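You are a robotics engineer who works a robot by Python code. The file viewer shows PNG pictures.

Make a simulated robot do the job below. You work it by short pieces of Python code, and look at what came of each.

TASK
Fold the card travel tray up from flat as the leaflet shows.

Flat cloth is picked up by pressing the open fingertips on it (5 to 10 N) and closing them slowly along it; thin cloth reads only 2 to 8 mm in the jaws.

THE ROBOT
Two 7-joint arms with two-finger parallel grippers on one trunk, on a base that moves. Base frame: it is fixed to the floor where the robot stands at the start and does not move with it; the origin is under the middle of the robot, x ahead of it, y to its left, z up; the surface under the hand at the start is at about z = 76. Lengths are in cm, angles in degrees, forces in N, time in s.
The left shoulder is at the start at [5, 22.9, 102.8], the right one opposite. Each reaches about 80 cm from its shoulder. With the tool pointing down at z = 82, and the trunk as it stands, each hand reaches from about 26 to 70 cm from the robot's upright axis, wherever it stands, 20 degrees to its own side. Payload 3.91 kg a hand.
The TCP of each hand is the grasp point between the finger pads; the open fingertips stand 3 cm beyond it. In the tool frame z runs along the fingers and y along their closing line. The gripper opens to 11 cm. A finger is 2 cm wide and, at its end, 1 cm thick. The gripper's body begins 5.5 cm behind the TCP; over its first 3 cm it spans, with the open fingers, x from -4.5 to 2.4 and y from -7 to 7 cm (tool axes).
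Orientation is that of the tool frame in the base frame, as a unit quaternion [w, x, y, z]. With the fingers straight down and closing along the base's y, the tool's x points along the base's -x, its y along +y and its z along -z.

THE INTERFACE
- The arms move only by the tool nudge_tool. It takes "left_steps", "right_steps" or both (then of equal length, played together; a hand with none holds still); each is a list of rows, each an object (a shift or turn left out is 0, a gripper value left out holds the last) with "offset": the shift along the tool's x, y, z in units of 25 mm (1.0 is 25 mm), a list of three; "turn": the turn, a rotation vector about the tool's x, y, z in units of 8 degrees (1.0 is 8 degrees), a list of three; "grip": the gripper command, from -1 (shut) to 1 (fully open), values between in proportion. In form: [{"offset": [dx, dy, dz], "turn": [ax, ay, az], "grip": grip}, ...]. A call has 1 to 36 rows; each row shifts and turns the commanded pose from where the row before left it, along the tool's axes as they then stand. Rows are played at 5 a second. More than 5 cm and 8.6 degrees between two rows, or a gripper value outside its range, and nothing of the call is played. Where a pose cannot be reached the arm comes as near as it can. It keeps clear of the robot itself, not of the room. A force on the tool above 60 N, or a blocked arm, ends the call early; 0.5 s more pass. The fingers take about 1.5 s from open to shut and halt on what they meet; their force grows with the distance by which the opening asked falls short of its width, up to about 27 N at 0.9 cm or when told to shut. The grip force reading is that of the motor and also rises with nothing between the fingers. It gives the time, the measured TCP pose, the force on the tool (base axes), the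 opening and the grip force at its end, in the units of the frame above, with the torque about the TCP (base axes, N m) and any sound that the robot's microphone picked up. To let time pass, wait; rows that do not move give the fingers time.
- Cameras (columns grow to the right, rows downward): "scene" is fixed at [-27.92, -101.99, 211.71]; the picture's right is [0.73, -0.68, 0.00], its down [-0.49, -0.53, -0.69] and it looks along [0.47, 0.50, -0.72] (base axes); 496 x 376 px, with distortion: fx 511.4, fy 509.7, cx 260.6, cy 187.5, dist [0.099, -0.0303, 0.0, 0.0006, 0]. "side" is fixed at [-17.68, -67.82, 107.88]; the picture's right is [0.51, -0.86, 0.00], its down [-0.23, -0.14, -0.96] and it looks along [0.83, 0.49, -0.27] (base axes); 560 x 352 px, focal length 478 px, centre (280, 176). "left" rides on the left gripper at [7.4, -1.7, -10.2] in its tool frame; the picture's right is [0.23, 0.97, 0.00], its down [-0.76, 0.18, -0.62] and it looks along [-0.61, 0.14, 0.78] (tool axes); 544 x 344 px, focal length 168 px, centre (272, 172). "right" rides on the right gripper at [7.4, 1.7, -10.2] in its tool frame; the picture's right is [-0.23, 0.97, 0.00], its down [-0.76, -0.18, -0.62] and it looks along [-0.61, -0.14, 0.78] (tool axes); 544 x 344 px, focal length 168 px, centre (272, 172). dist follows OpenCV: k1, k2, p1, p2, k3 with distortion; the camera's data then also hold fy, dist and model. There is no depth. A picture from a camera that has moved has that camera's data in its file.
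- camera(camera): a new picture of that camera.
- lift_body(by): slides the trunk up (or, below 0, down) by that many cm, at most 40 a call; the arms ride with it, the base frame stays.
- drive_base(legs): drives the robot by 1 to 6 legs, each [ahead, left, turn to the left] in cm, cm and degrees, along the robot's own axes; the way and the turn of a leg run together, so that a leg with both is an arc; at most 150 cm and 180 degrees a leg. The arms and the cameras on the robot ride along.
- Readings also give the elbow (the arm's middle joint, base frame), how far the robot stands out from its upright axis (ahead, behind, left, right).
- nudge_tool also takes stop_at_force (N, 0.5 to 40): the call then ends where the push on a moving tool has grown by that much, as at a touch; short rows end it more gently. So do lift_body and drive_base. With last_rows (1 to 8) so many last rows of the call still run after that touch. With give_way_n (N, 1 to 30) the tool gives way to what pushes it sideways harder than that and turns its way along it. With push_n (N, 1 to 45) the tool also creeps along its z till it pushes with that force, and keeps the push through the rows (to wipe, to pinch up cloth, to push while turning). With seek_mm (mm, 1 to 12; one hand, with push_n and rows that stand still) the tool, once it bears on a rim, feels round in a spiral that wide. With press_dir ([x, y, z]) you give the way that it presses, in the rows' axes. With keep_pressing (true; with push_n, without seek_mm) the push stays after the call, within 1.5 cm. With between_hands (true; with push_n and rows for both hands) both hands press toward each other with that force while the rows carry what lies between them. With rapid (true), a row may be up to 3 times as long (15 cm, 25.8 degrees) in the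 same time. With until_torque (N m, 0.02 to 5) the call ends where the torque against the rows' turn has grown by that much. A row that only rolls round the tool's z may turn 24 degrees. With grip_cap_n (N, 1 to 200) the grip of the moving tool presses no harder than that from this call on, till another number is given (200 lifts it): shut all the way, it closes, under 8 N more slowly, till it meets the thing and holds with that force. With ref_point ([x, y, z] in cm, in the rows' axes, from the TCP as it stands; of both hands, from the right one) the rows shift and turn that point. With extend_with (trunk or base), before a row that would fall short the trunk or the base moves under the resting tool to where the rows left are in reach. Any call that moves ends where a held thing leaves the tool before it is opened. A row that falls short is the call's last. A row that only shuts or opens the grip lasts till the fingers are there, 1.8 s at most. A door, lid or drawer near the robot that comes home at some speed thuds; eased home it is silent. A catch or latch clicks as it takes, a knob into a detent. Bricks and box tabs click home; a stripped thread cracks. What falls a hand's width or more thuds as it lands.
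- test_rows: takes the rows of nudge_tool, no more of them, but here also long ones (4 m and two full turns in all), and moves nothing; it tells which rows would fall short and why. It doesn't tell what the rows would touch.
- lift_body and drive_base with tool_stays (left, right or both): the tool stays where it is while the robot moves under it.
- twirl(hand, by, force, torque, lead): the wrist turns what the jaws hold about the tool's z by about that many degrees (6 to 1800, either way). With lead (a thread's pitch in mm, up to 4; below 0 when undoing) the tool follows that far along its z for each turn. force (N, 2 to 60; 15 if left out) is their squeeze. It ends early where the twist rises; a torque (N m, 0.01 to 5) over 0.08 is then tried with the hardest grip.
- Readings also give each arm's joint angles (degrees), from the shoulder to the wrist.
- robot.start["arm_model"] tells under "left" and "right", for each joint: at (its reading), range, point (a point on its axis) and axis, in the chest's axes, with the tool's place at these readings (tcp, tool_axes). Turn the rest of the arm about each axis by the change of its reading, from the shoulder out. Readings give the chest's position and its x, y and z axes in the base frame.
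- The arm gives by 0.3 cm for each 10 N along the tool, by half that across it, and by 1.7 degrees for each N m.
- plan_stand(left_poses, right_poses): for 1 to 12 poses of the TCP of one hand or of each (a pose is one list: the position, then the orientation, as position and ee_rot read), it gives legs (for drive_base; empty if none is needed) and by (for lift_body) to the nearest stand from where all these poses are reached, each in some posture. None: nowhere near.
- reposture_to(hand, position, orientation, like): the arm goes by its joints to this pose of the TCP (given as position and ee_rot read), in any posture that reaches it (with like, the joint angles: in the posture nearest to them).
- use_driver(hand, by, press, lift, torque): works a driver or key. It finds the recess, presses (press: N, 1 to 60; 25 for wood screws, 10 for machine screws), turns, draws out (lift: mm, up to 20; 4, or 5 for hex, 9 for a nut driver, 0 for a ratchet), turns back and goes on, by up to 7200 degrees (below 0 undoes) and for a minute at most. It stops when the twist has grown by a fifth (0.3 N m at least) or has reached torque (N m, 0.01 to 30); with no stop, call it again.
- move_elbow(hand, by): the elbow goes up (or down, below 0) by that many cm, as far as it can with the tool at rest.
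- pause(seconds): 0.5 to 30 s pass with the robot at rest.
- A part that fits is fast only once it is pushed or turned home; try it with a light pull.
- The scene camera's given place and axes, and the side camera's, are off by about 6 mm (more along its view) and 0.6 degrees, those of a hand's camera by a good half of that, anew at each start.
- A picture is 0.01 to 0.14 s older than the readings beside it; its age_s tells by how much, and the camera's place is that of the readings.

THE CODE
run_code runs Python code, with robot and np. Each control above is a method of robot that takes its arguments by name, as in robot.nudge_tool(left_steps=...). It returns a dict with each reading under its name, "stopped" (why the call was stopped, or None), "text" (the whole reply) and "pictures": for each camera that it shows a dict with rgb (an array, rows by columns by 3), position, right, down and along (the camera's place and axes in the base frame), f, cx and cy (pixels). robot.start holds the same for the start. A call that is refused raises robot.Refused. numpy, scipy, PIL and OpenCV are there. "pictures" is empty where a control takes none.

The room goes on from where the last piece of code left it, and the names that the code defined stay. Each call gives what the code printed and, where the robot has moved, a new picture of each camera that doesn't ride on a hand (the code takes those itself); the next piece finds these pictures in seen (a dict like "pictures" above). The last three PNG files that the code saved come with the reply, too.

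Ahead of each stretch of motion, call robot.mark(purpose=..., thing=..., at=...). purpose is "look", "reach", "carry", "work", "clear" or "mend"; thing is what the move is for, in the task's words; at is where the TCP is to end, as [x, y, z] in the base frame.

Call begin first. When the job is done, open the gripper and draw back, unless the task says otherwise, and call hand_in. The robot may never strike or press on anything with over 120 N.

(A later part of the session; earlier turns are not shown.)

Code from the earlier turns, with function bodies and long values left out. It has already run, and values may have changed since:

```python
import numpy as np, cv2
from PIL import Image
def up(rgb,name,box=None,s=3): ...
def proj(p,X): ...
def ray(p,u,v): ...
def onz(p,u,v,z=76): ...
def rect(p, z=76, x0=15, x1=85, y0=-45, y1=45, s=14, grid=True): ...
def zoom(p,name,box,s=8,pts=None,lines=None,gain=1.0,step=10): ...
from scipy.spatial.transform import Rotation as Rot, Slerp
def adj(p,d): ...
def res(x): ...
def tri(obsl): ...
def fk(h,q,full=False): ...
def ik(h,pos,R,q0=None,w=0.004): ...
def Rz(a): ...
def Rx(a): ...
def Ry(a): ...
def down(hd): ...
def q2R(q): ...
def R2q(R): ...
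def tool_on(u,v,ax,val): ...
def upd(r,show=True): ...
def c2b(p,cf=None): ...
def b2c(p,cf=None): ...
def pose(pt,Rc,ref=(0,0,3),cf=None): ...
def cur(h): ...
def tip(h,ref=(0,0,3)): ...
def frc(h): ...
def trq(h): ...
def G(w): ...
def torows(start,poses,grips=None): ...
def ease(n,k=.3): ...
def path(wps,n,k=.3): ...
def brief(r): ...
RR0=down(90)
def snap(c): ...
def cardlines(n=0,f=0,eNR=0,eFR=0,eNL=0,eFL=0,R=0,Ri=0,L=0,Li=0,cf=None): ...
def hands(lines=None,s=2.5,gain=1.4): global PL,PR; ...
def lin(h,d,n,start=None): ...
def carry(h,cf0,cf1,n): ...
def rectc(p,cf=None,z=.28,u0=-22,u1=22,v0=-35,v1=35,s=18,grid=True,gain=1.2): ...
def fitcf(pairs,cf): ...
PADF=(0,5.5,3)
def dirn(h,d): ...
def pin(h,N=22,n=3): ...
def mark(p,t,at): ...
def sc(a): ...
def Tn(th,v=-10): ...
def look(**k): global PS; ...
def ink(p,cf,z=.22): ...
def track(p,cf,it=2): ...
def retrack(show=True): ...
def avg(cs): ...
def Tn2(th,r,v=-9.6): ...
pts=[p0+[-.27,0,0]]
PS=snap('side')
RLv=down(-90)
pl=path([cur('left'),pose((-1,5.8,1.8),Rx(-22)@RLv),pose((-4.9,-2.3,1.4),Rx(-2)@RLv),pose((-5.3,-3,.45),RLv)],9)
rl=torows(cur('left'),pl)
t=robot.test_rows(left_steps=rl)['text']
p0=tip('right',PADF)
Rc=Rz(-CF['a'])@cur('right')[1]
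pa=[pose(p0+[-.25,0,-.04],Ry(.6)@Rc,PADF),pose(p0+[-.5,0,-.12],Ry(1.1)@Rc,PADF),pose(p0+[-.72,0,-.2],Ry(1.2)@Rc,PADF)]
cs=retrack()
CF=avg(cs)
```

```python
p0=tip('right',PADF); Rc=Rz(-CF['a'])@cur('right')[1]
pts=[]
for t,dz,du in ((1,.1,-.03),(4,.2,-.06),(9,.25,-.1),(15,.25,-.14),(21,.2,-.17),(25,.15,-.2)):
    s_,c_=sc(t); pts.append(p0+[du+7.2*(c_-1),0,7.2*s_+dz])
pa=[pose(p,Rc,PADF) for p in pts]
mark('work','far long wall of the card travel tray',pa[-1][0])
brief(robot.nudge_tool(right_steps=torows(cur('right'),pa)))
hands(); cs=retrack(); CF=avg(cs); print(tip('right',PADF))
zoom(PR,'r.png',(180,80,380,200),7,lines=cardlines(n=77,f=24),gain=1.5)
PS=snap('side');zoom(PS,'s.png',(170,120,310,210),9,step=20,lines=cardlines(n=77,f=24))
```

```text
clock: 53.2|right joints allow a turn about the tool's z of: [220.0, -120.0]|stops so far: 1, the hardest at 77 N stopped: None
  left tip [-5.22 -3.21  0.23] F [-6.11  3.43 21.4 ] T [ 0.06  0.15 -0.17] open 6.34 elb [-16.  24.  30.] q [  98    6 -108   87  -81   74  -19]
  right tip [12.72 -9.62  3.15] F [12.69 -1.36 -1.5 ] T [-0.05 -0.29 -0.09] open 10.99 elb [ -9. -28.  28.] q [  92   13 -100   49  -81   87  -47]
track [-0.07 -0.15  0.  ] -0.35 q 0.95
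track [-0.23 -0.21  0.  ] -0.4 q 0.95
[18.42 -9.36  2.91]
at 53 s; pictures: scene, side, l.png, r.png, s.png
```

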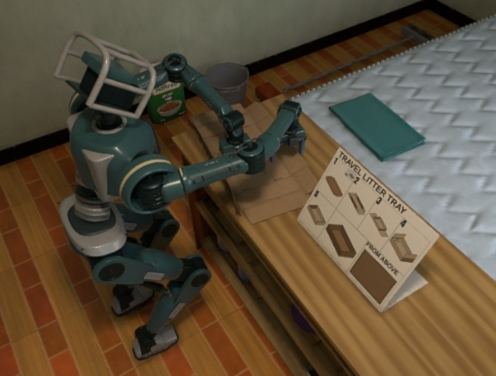

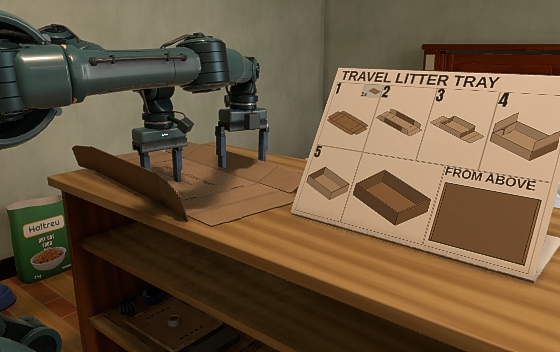

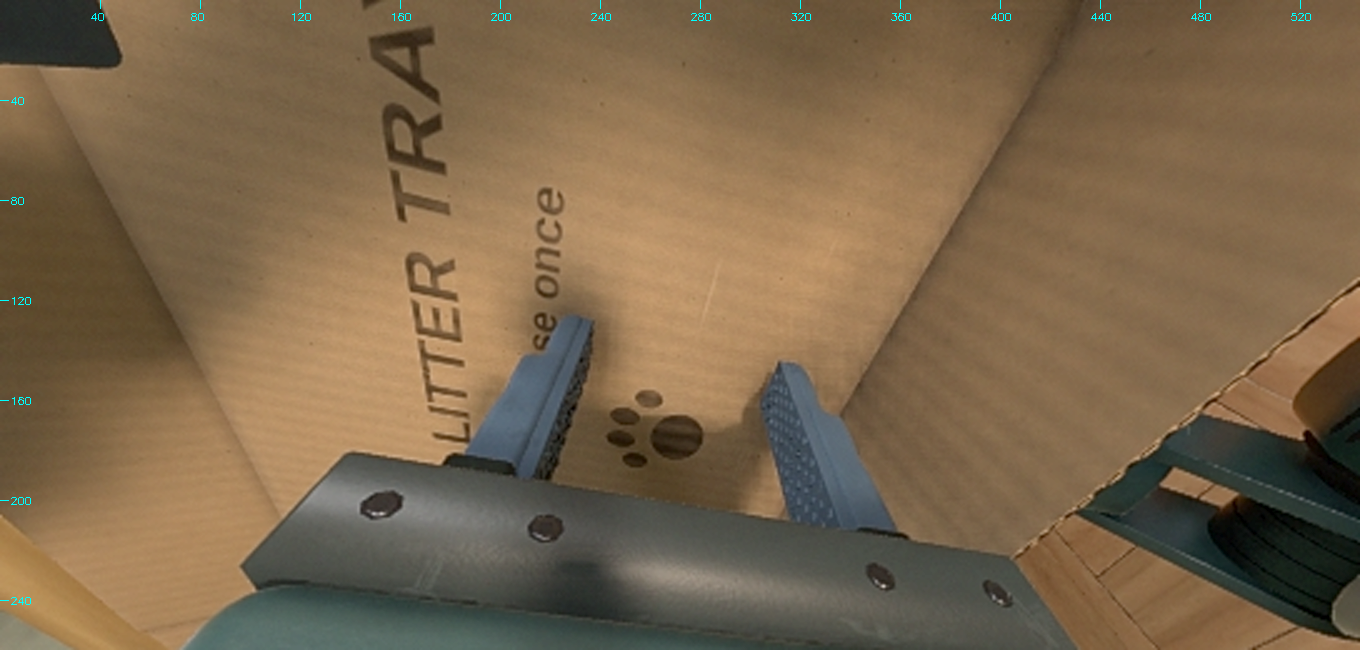

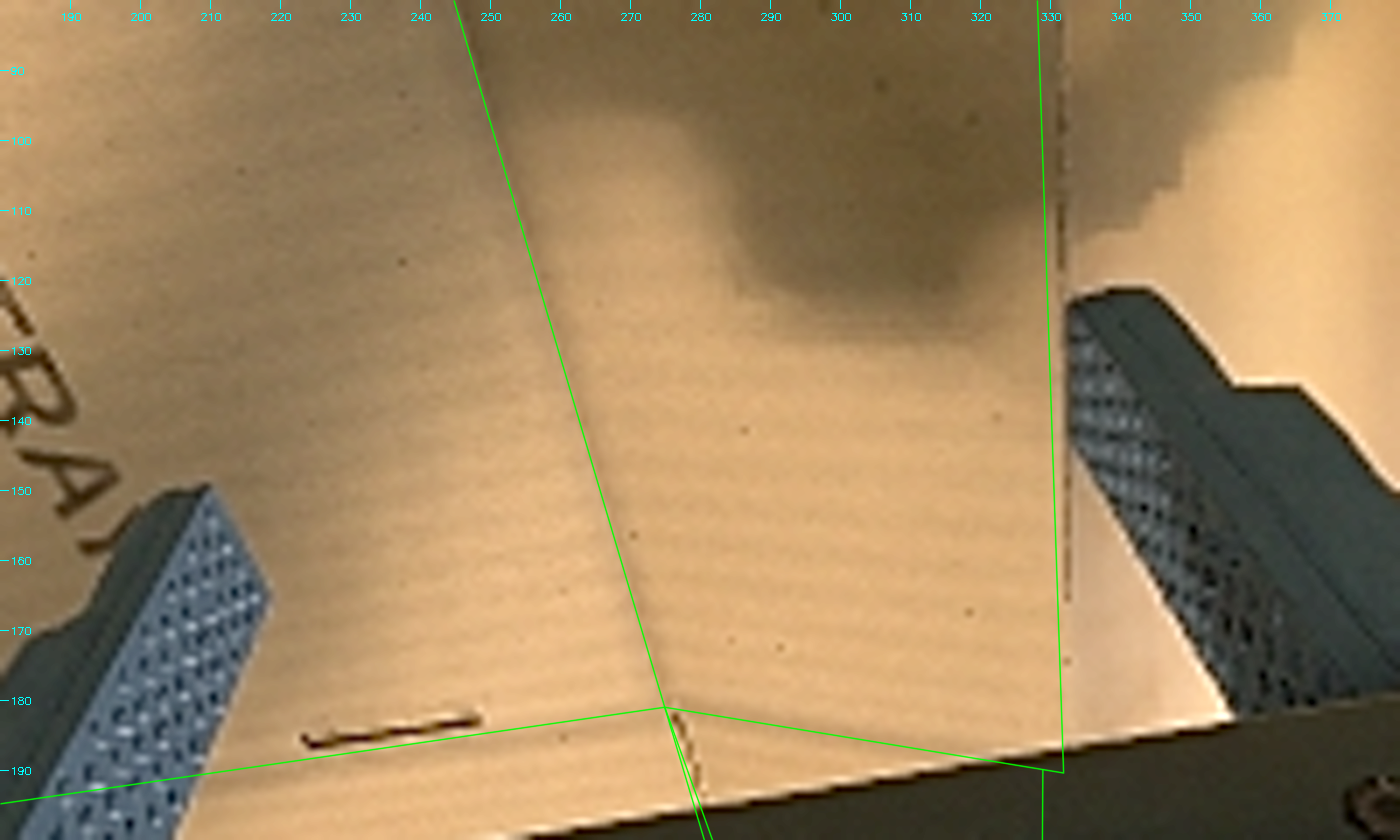

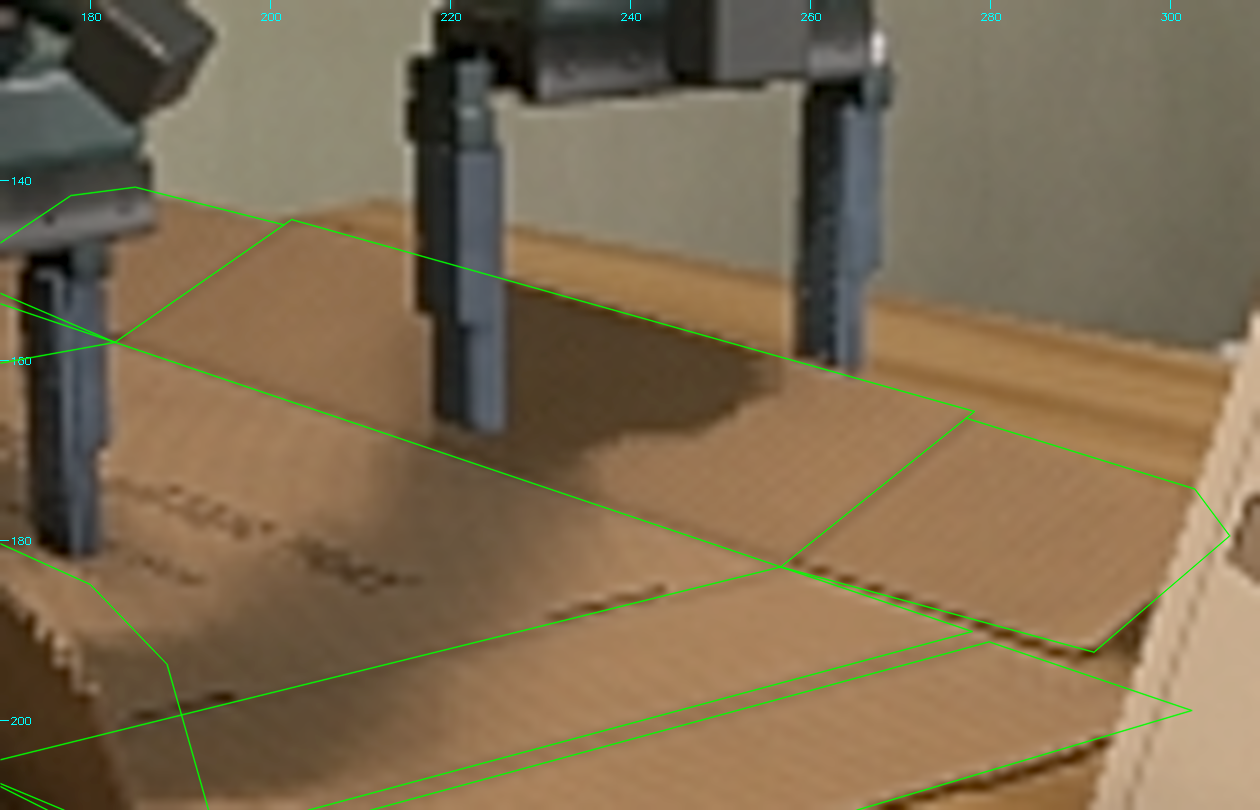

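```python
p0=tip('right',PADF); Rc=Rz(-CF['a'])@cur('right')[1]
Cm=np.array([[.04,.01],[.01,.05]]); F0=np.array([12.7,-1.5]); s0,c0=sc(23)
pts=[]
for t in (27,34,43,52,61,70,76,79):
    s_,c_=sc(t); F=np.array([9.5*c_+5.5*s_,9.5*s_-5.5*c_]); d=-Cm@(F-F0)
    pts.append(p0+[d[0]+7.2*(c_-c0),0,d[1]+7.2*(s_-s0)])
pa=[pose(p,Rc,PADF) for p in pts]
mark('work','far long wall of the card travel tray',pa[-1][0])
brief(robot.nudge_tool(right_steps=torows(cur('right'),pa)))
hands(); cs=retrack(); CF=avg(cs); print(tip('right',PADF))
look(n=77,f=79)
```

```text
clock: 55.9|right joints allow a turn about the tool's z of: [210.0, -130.0]|stops so far: 1, the hardest at 77 N stopped: None
  left tip [-5.06 -3.07  0.23] F [-4.99  3.12 19.9 ] T [ 0.02  0.21 -0.21] open 6.34 elb [-16.  24.  30.] q [  98    6 -108   87  -81   74  -19]
  right tip [ 7.25 -9.35  7.31] F [-0.47  0.16  0.  ] T [0.01 0.04 0.  ] open 10.99 elb [-10. -33.  31.] q [ 97  22 -98  70 -79  89 -35]
track [0.08 0.03 0.  ] 0.02 q 0.95
track [-0.03  0.09  0.  ] -0.12 q 0.95
[12.73 -9.37  6.98]
at 56 s; pictures: scene, side, l.png, r.png, s.png
```

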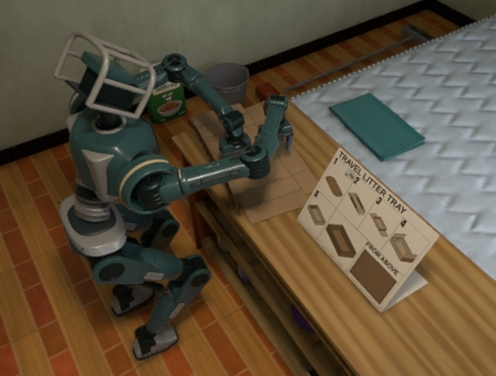

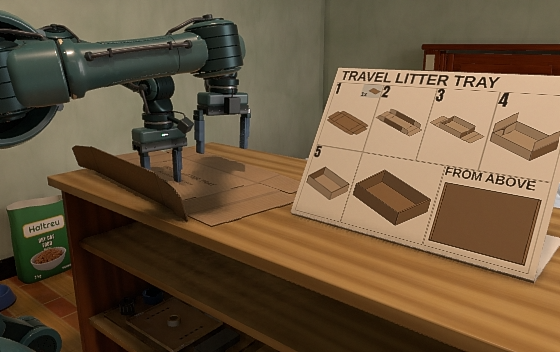

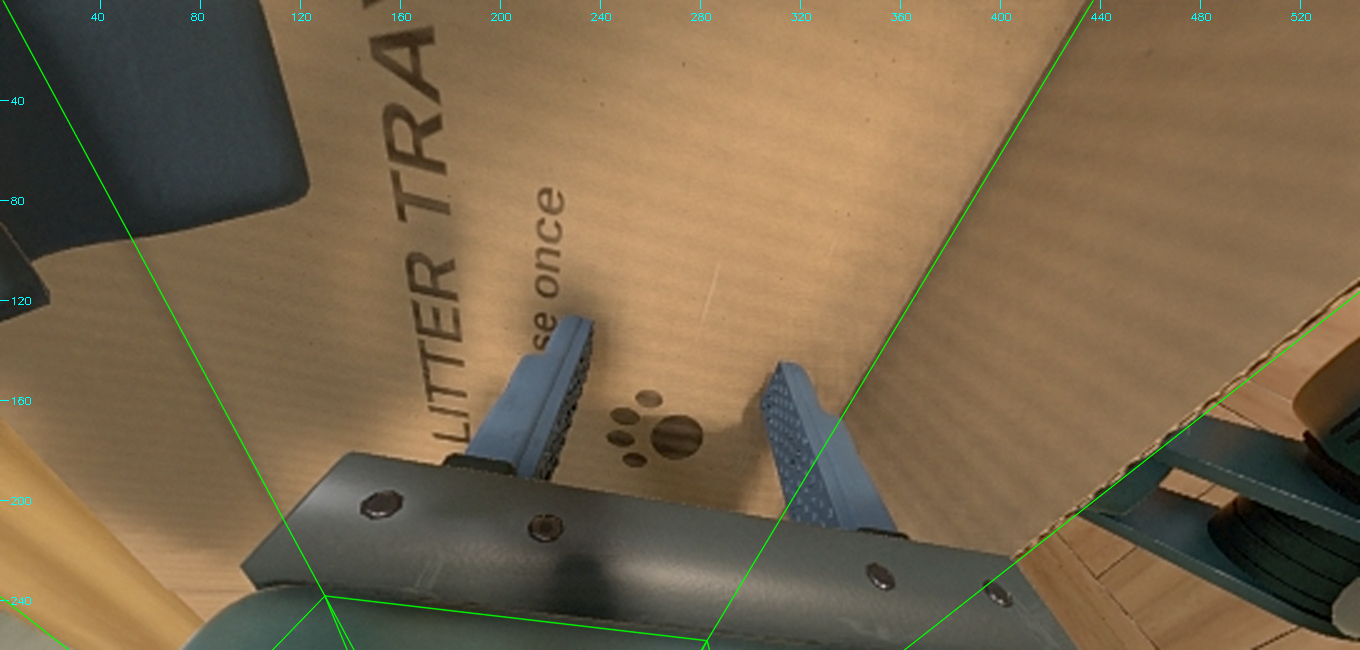

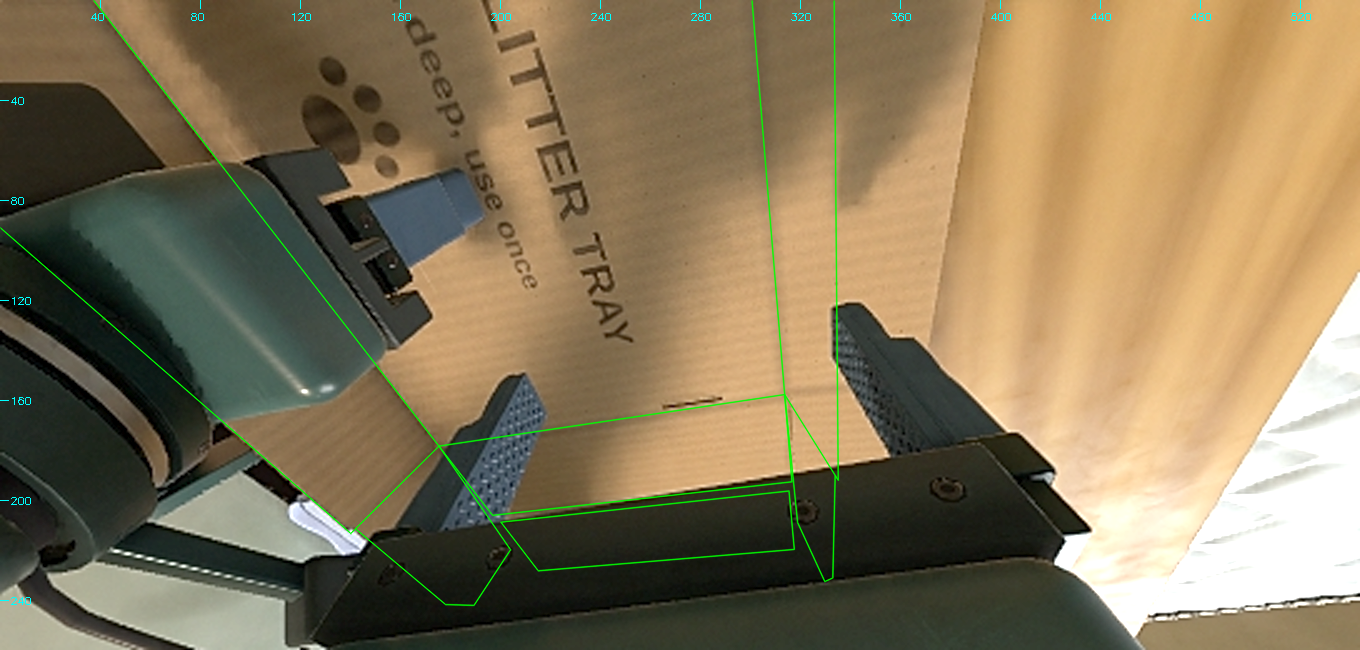

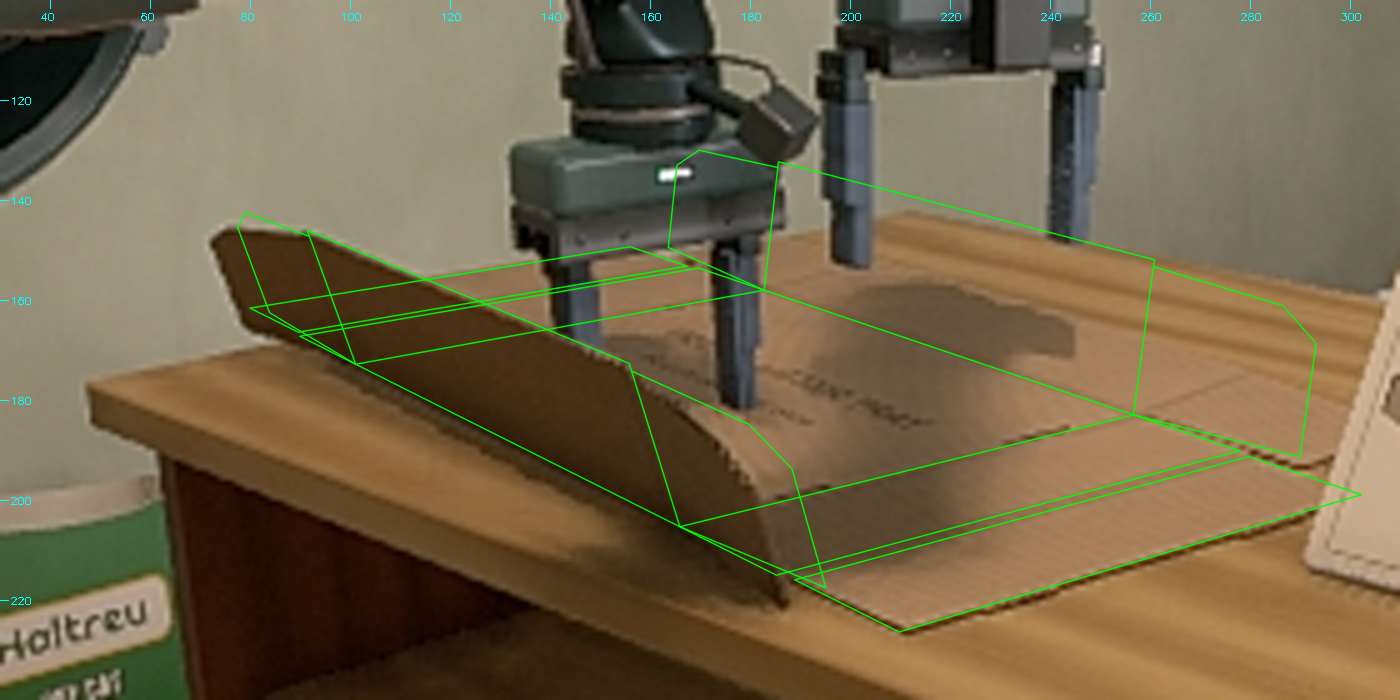

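```python
for a in (0,3,6,9):
    L=cardlines(f=a); print(a,(proj(PS,L[4][1])-[30,100])*5,(proj(PS,L[4][2])-[30,100])*5, proj(PL,L[4][2])*2.5)
a=zoom(PS,None,(170,140,310,200),10,step=20,lines=cardlines(n=77,f=0));b=zoom(PS,None,(170,140,310,200),10,step=20,lines=cardlines(n=77,f=5))
Image.fromarray(np.vstack([a,b])).save('s.png')
```

```text
0 [1250.78  385.35] [873.59 269.78] [182.37 578.83]
3 [1250.59  377.79] [873.14 263.43] [176.17 585.06]
6 [1250.09  370.3 ] [872.39 257.13] [170.26 591.47]
9 [1249.28  362.92] [871.36 250.91] [164.65 598.06]
at 56 s; pictures: s.png
```

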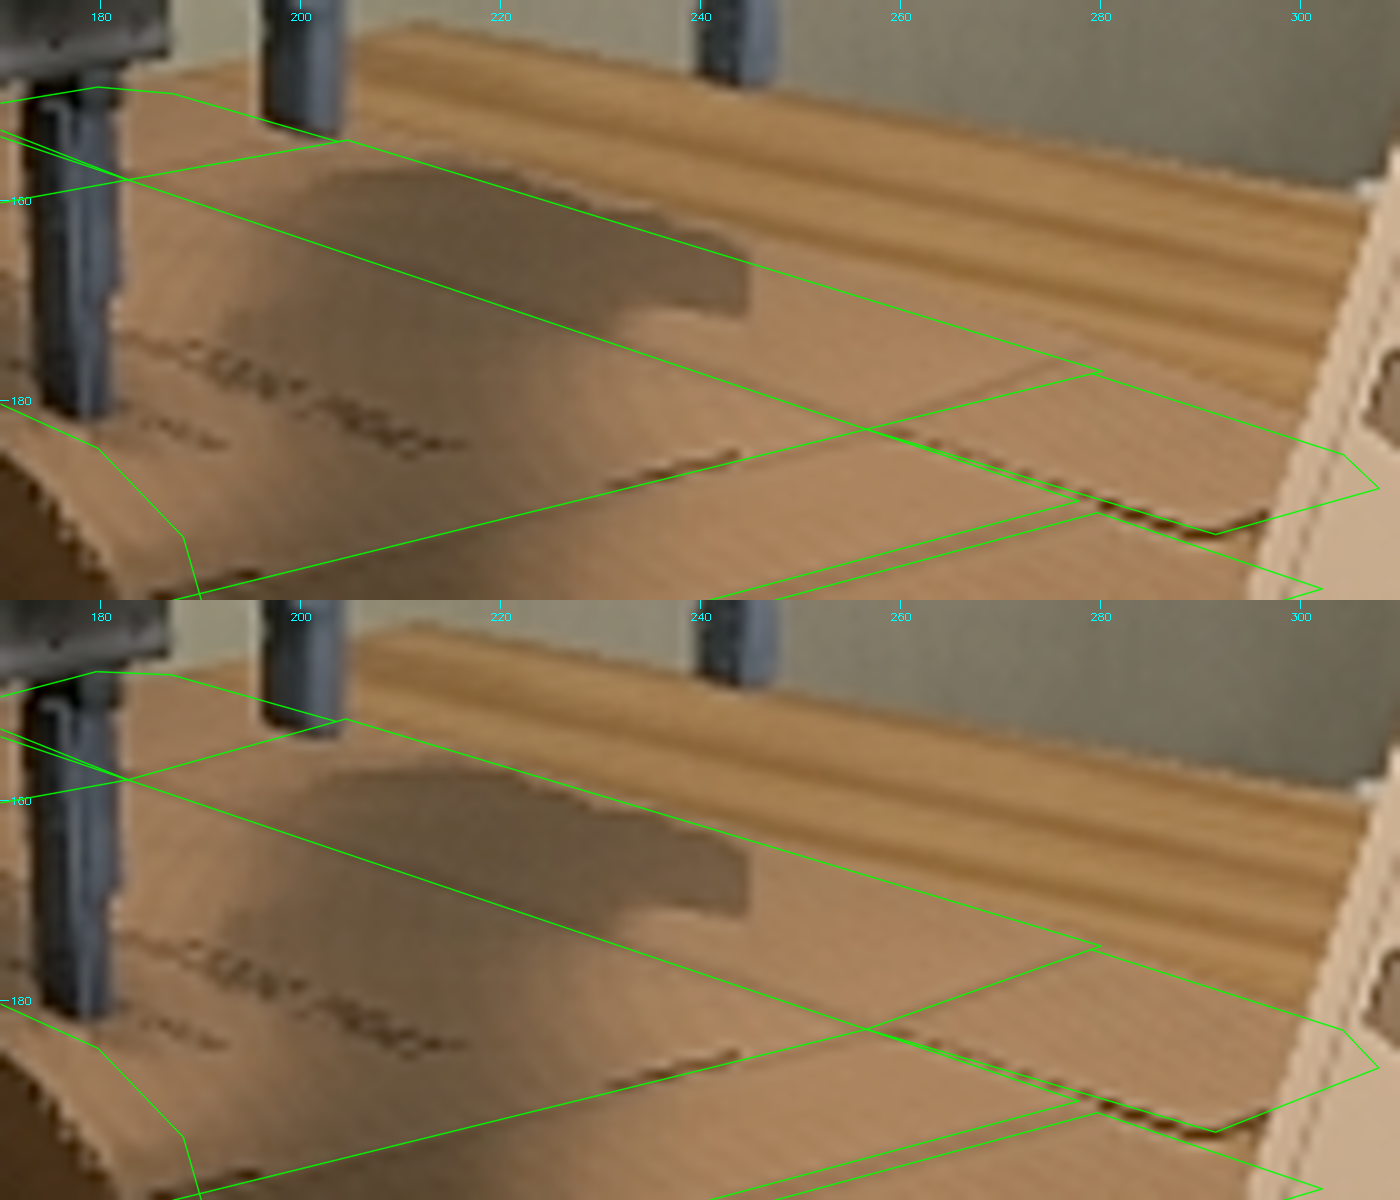

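```python
RF=Ry(6.5)@RR0; v=-9.5
pa=path([cur('right'),pose((17.8,v,3.5),Ry(5.5)@RR0,PADF),pose((19.3,v,1.2),RF,PADF),pose((19.2,v,.2),RF,PADF)],8)
rr=torows(cur('right'),pa); t=robot.test_rows(right_steps=rr)['text']; print(t)
if t.startswith('every'):
    mark('mend','far long wall of the card travel tray',pa[-1][0])
    brief(robot.nudge_tool(right_steps=rr))
    hands(); cs=retrack(); CF=avg(cs); print(tip('right',PADF),Rot.from_matrix(Rz(-CF['a'])@cur('right')[1]@RR0.T).as_rotvec(degrees=True))
    zoom(PR,'r.png',(180,80,380,200),7,lines=cardlines(n=77,f=5),gain=1.5)
    PS=snap('side');zoom(PS,'s.png',(200,140,300,200),12,step=20)
```

```text
every row is in reach
clock: 57.9|right joints allow a turn about the tool's z of: [230.0, -110.0]|stops so far: 1, the hardest at 77 N stopped: None
  left tip [-5.08 -3.13  0.23] F [-4.47  2.45 20.5 ] T [ 0.07  0.19 -0.2 ] open 6.34 elb [-16.  24.  30.] q [  98    6 -108   87  -81   74  -19]
  right tip [13.69 -9.38  0.87] F [-0.26 -0.5   0.1 ] T [-0.03  0.01 -0.01] open 10.99 elb [ -9. -24.  25.] q [ 88   6 -99  33 -80  89 -56]
track [ 0.06 -0.03  0.  ] 0.08 q 0.95
track [ 0.07 -0.02  0.  ] -0.02 q 0.92
[19.09 -9.34  0.26] [-0.18  6.37  0.25]
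at 58 s; pictures: scene, side, l.png, r.png, s.png
```

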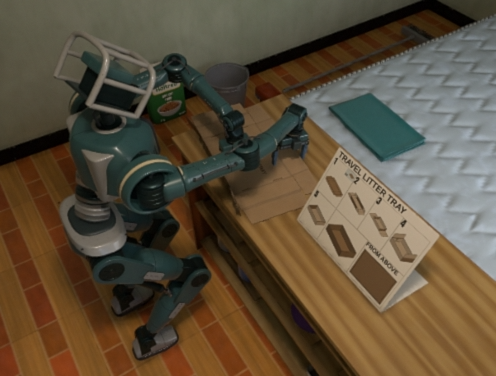

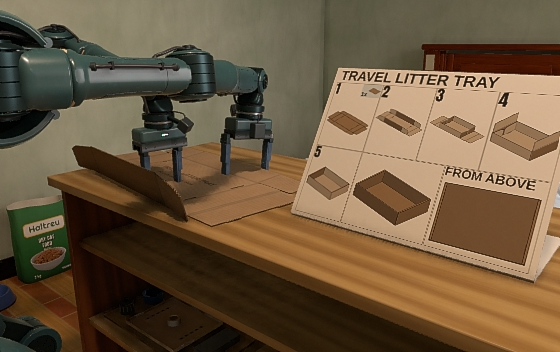

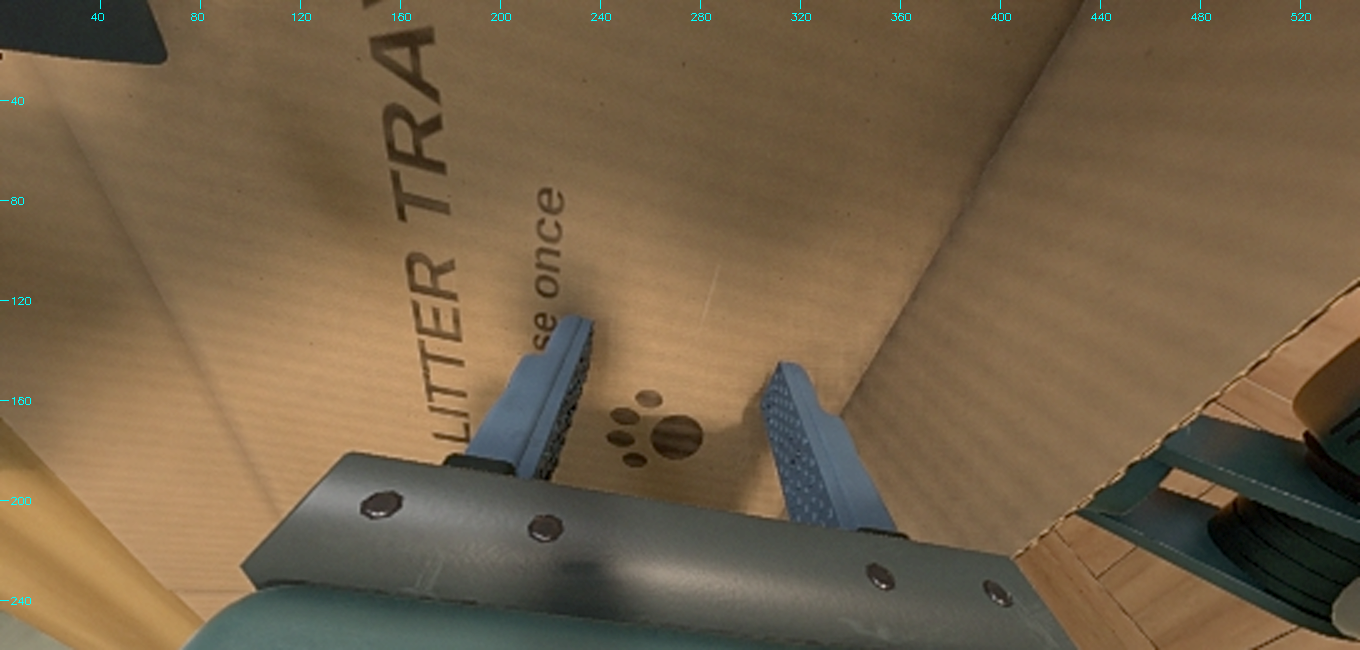

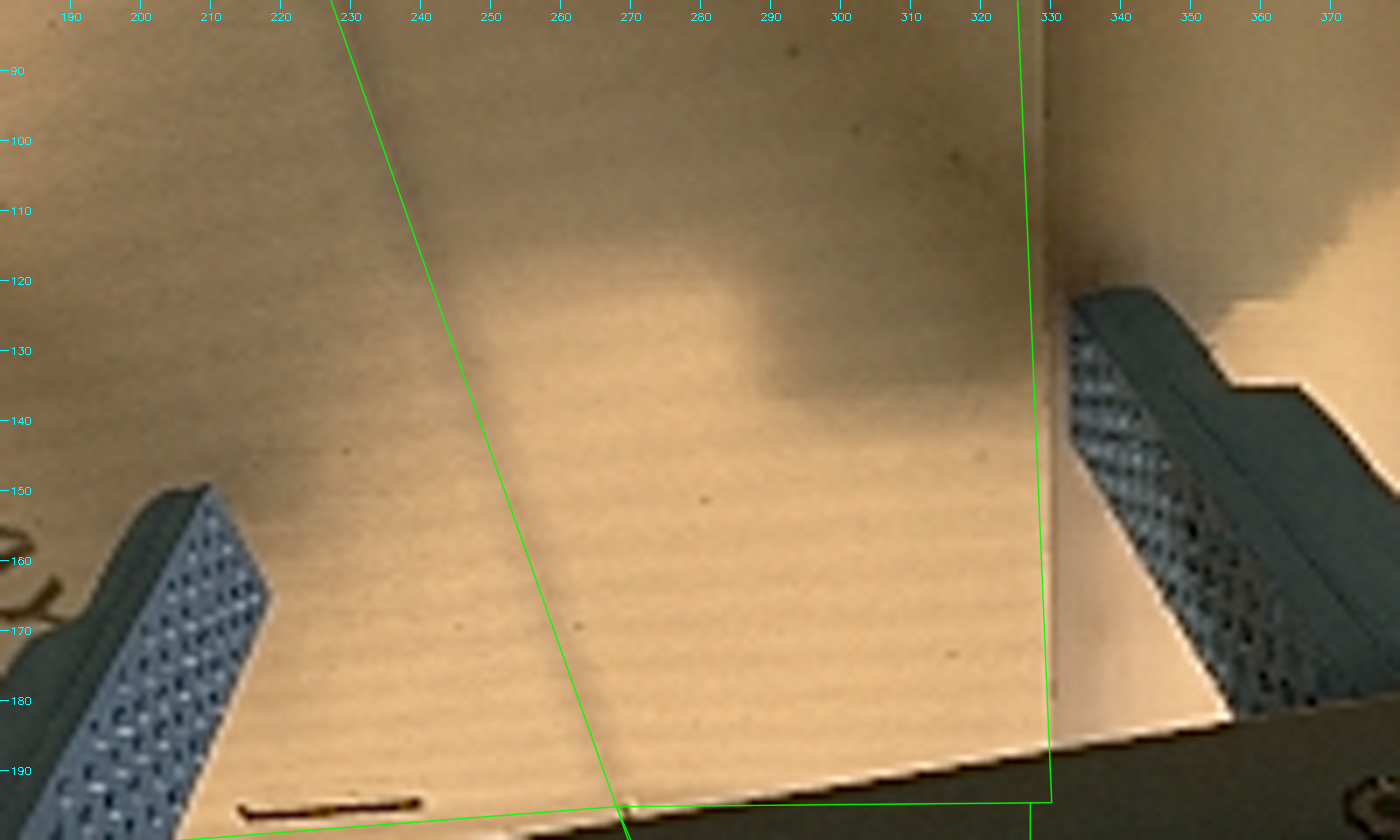

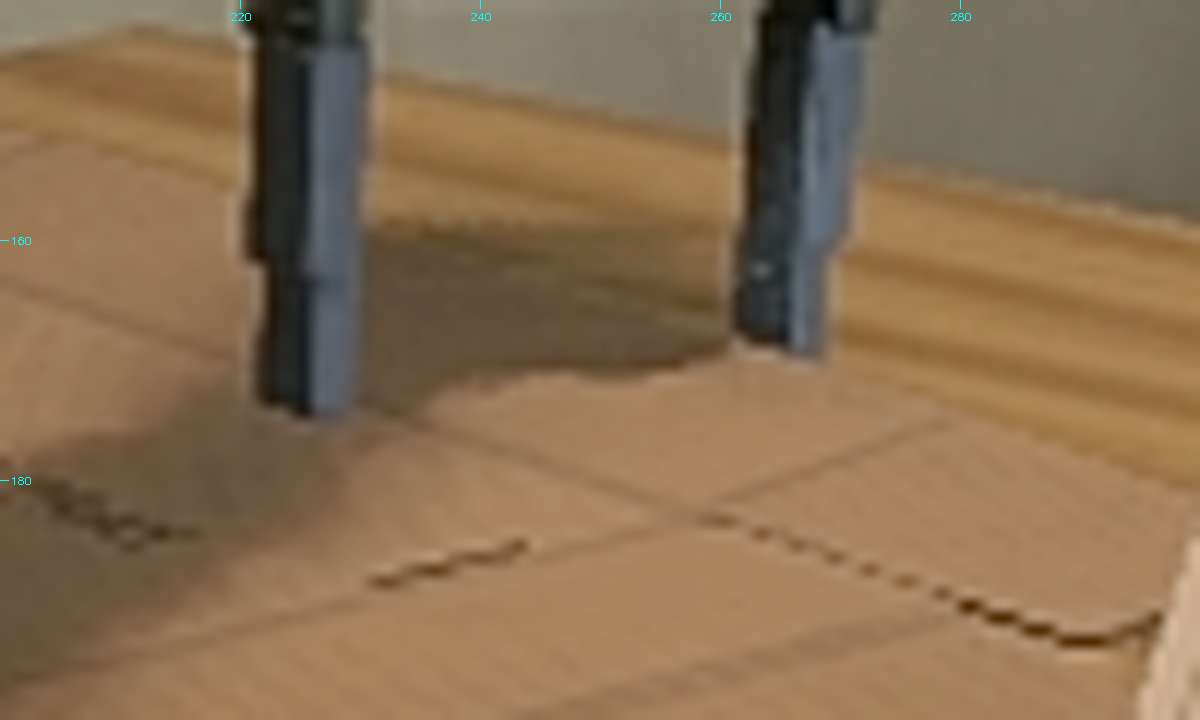

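```python
v=-9.4
def Tf(th,lean,s,pre=-.48):
    s_,c_=sc(th); E=np.array([11.6,v,.15])+7.22*np.array([c_,0,s_])+.15*np.array([s_,0,-c_]); R=Ry(lean)@RR0
    return pose(E+s*R[:,2]+[pre,0,0],R,PADF)
pa=[pose((18.85,v,.1),RF,PADF),pose((18.4,v,.1),RF,PADF)]
for th,ln,s,pre in ((7,6.5,.5,-.5),(12,7,.5,-.55),(20,8,.5,-.55),(29,9.5,.6,-.52),(38,11.5,.8,-.48),(47,14,1.1,-.4),(55,16.5,1.4,-.35),(60,18,1.5,-.3)):
    pa.append(Tf(th,ln,s,pre))
rr=torows(cur('right'),pa); t=robot.test_rows(right_steps=rr)['text']; print(t)
if t.startswith('every'):
    mark('work','far long wall of the card travel tray',pa[-1][0])
    brief(robot.nudge_tool(right_steps=rr))
    hands(); cs=retrack(); CF=avg(cs); print(tip('right',PADF))
    look(n=77,f=60)
```

```text
every row is in reach
clock: 60.3|right joints allow a turn about the tool's z of: [230.0, -120.0]|stops so far: 1, the hardest at 77 N stopped: None
  left tip [-5.18 -3.15  0.23] F [-6.21  1.68 21.4 ] T [ 0.02  0.19 -0.28] open 6.29 elb [-16.  24.  30.] q [  98    6 -108   87  -81   74  -19]
  right tip [ 9.93 -9.5   6.79] F [ 8.79 -0.53  3.3 ] T [-0.   -0.44 -0.03] open 10.99 elb [ -9. -25.  28.] q [ 93   8 -96  35 -74 103 -54]
track [-0.09  0.06  0.  ] -0.29 q 0.94
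track [-0.26  0.    0.  ] -0.46 q 0.95
[15.44 -9.46  5.2 ]
at 60 s; pictures: scene, side, l.png, r.png, s.png
```

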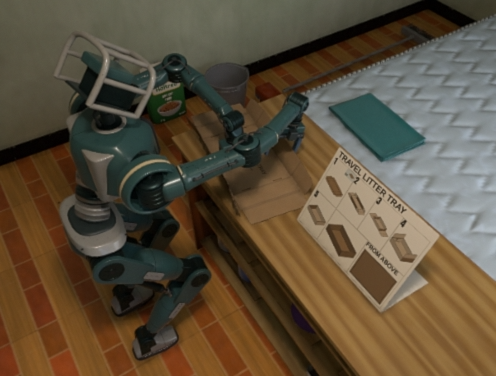

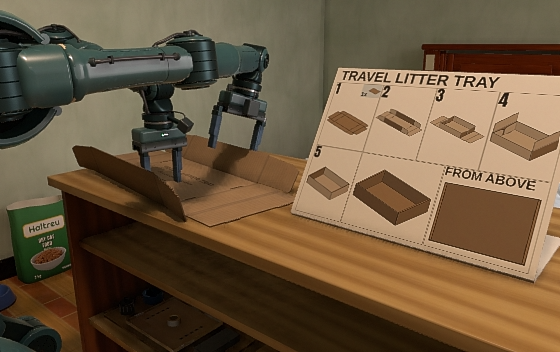

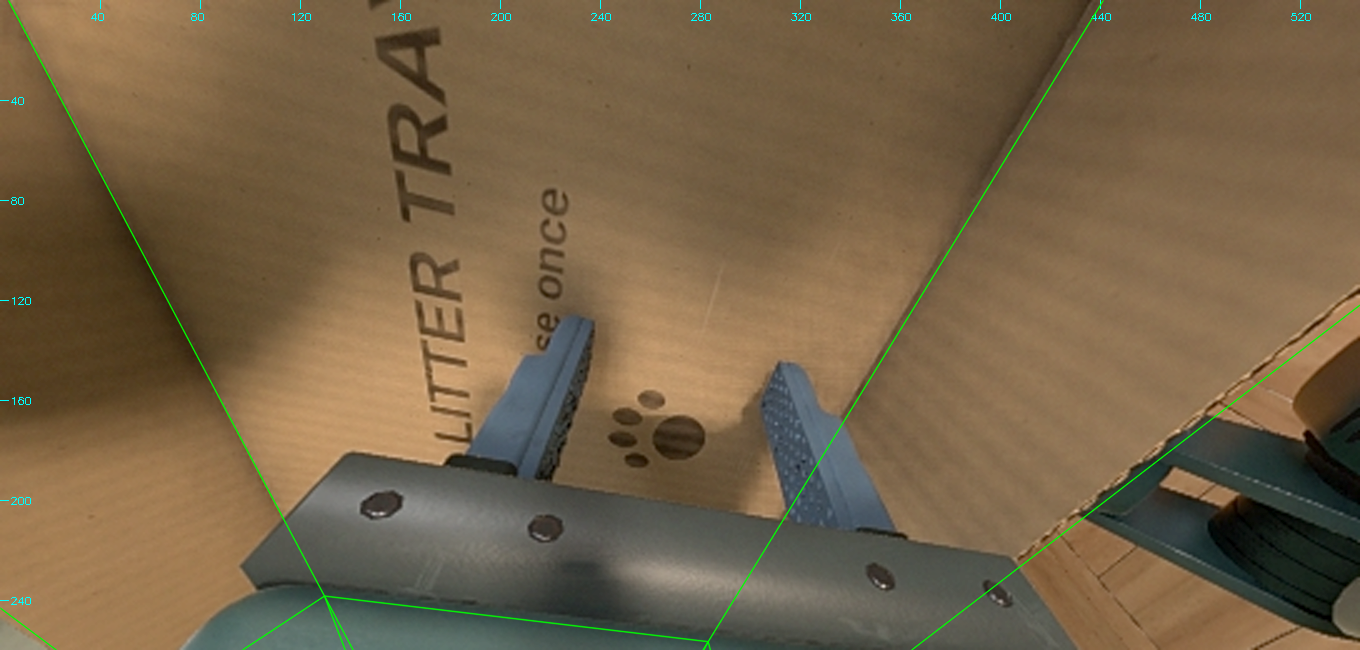

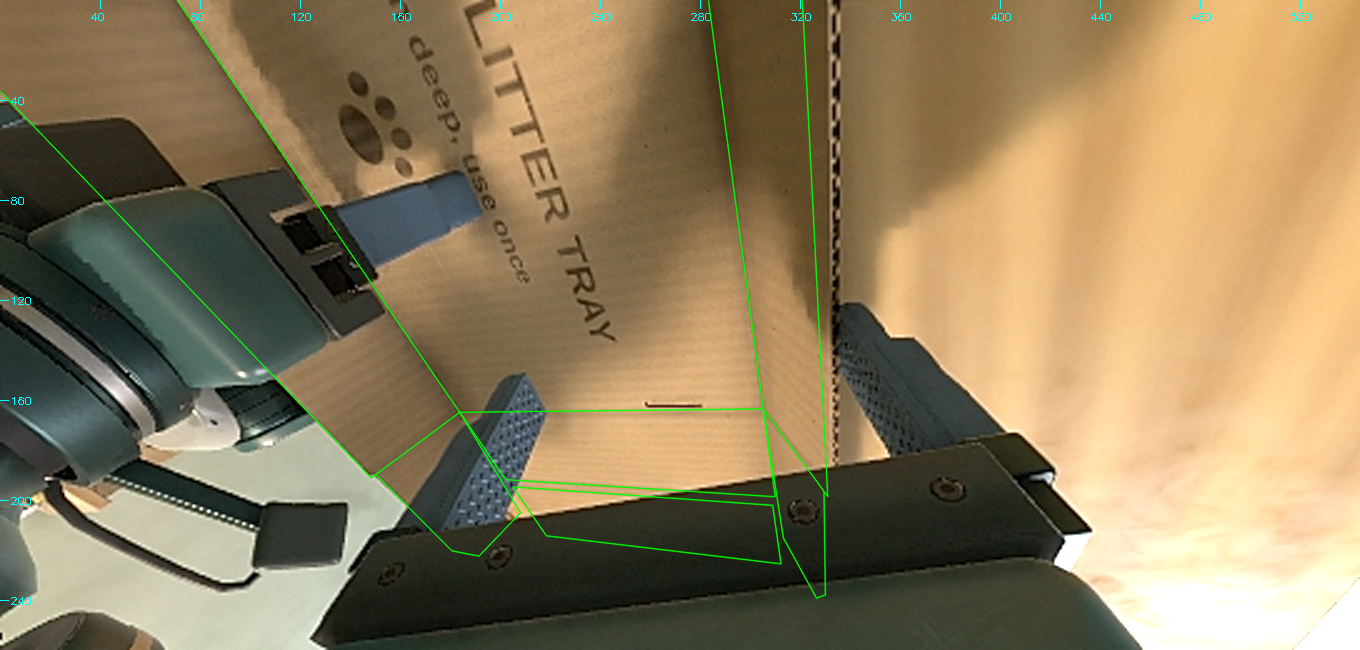

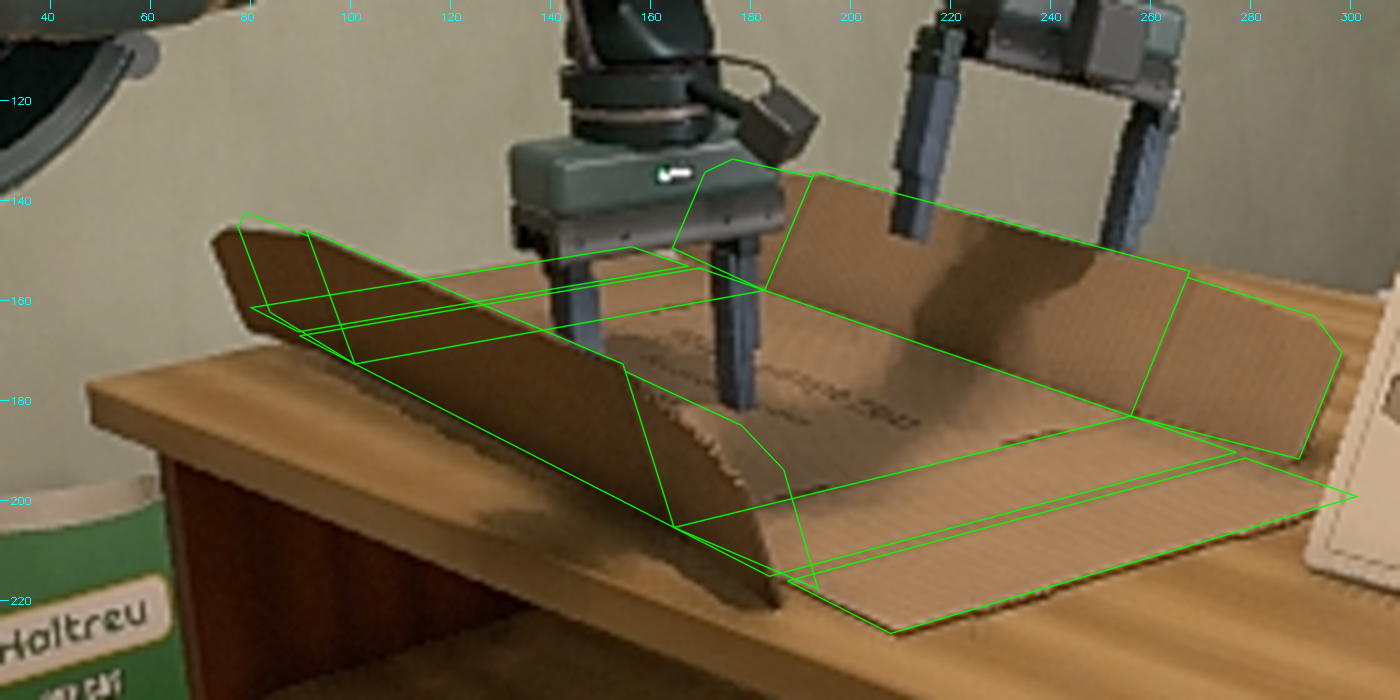

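```python
Rc=Rz(-CF['a'])@cur('right')[1]; PF4=(0,2,3); p0=tip('right',PF4); print(p0)
def Tf2(th,r,v=-9.6):
    s_,c_=sc(th); return np.array([11.6,v,.15])+r*np.array([c_,0,s_])+.15*np.array([s_,0,-c_])
p1=Tf2(92,5.7)
pts=[p0+(p1-p0)*k for k in (.05,.2,.45,.75,1)]+[Tf2(t,r) for t,r in((103,5.75),(117,5.8),(131,5.9),(143,5.95),(150,6),(153,6))]
pa=[pose(p,Rc,PF4) for p in pts]
rr=torows(cur('right'),pa,{0:4}); t=robot.test_rows(right_steps=rr)['text']; print(t)
if t.startswith('every'):
    mark('work','far long wall of the card travel tray',pa[-1][0])
    brief(robot.nudge_tool(right_steps=rr))
    hands(); cs=retrack(); print(tip('right',PF4))
    look(n=77,f=152)
```

```text
[12.09 -9.46  6.21]
every row is in reach
clock: 63.8|right joints allow a turn about the tool's z of: [220.0, -130.0]|stops so far: 1, the hardest at 77 N stopped: None
  left tip [-4.98 -3.21  0.23] F [-6.54  1.95 21.7 ] T [ 0.03  0.19 -0.24] open 6.3 elb [-16.  23.  30.] q [  98    6 -108   87  -81   74  -19]
  right tip [ 4.55 -9.59  4.3 ] F [16.89  2.09  8.9 ] T [ 0.03 -0.67  0.05] open 4.32 elb [ -9. -32.  27.] q [ 91  20 -95  64 -74  96 -38]
track [0.05 0.02 0.  ] 0.36 q 0.91
track [-0.05 -0.03  0.  ] 0.21 q 0.88
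[ 6.48 -9.58  3.74]
at 64 s; pictures: scene, side, l.png, r.png, s.png
```

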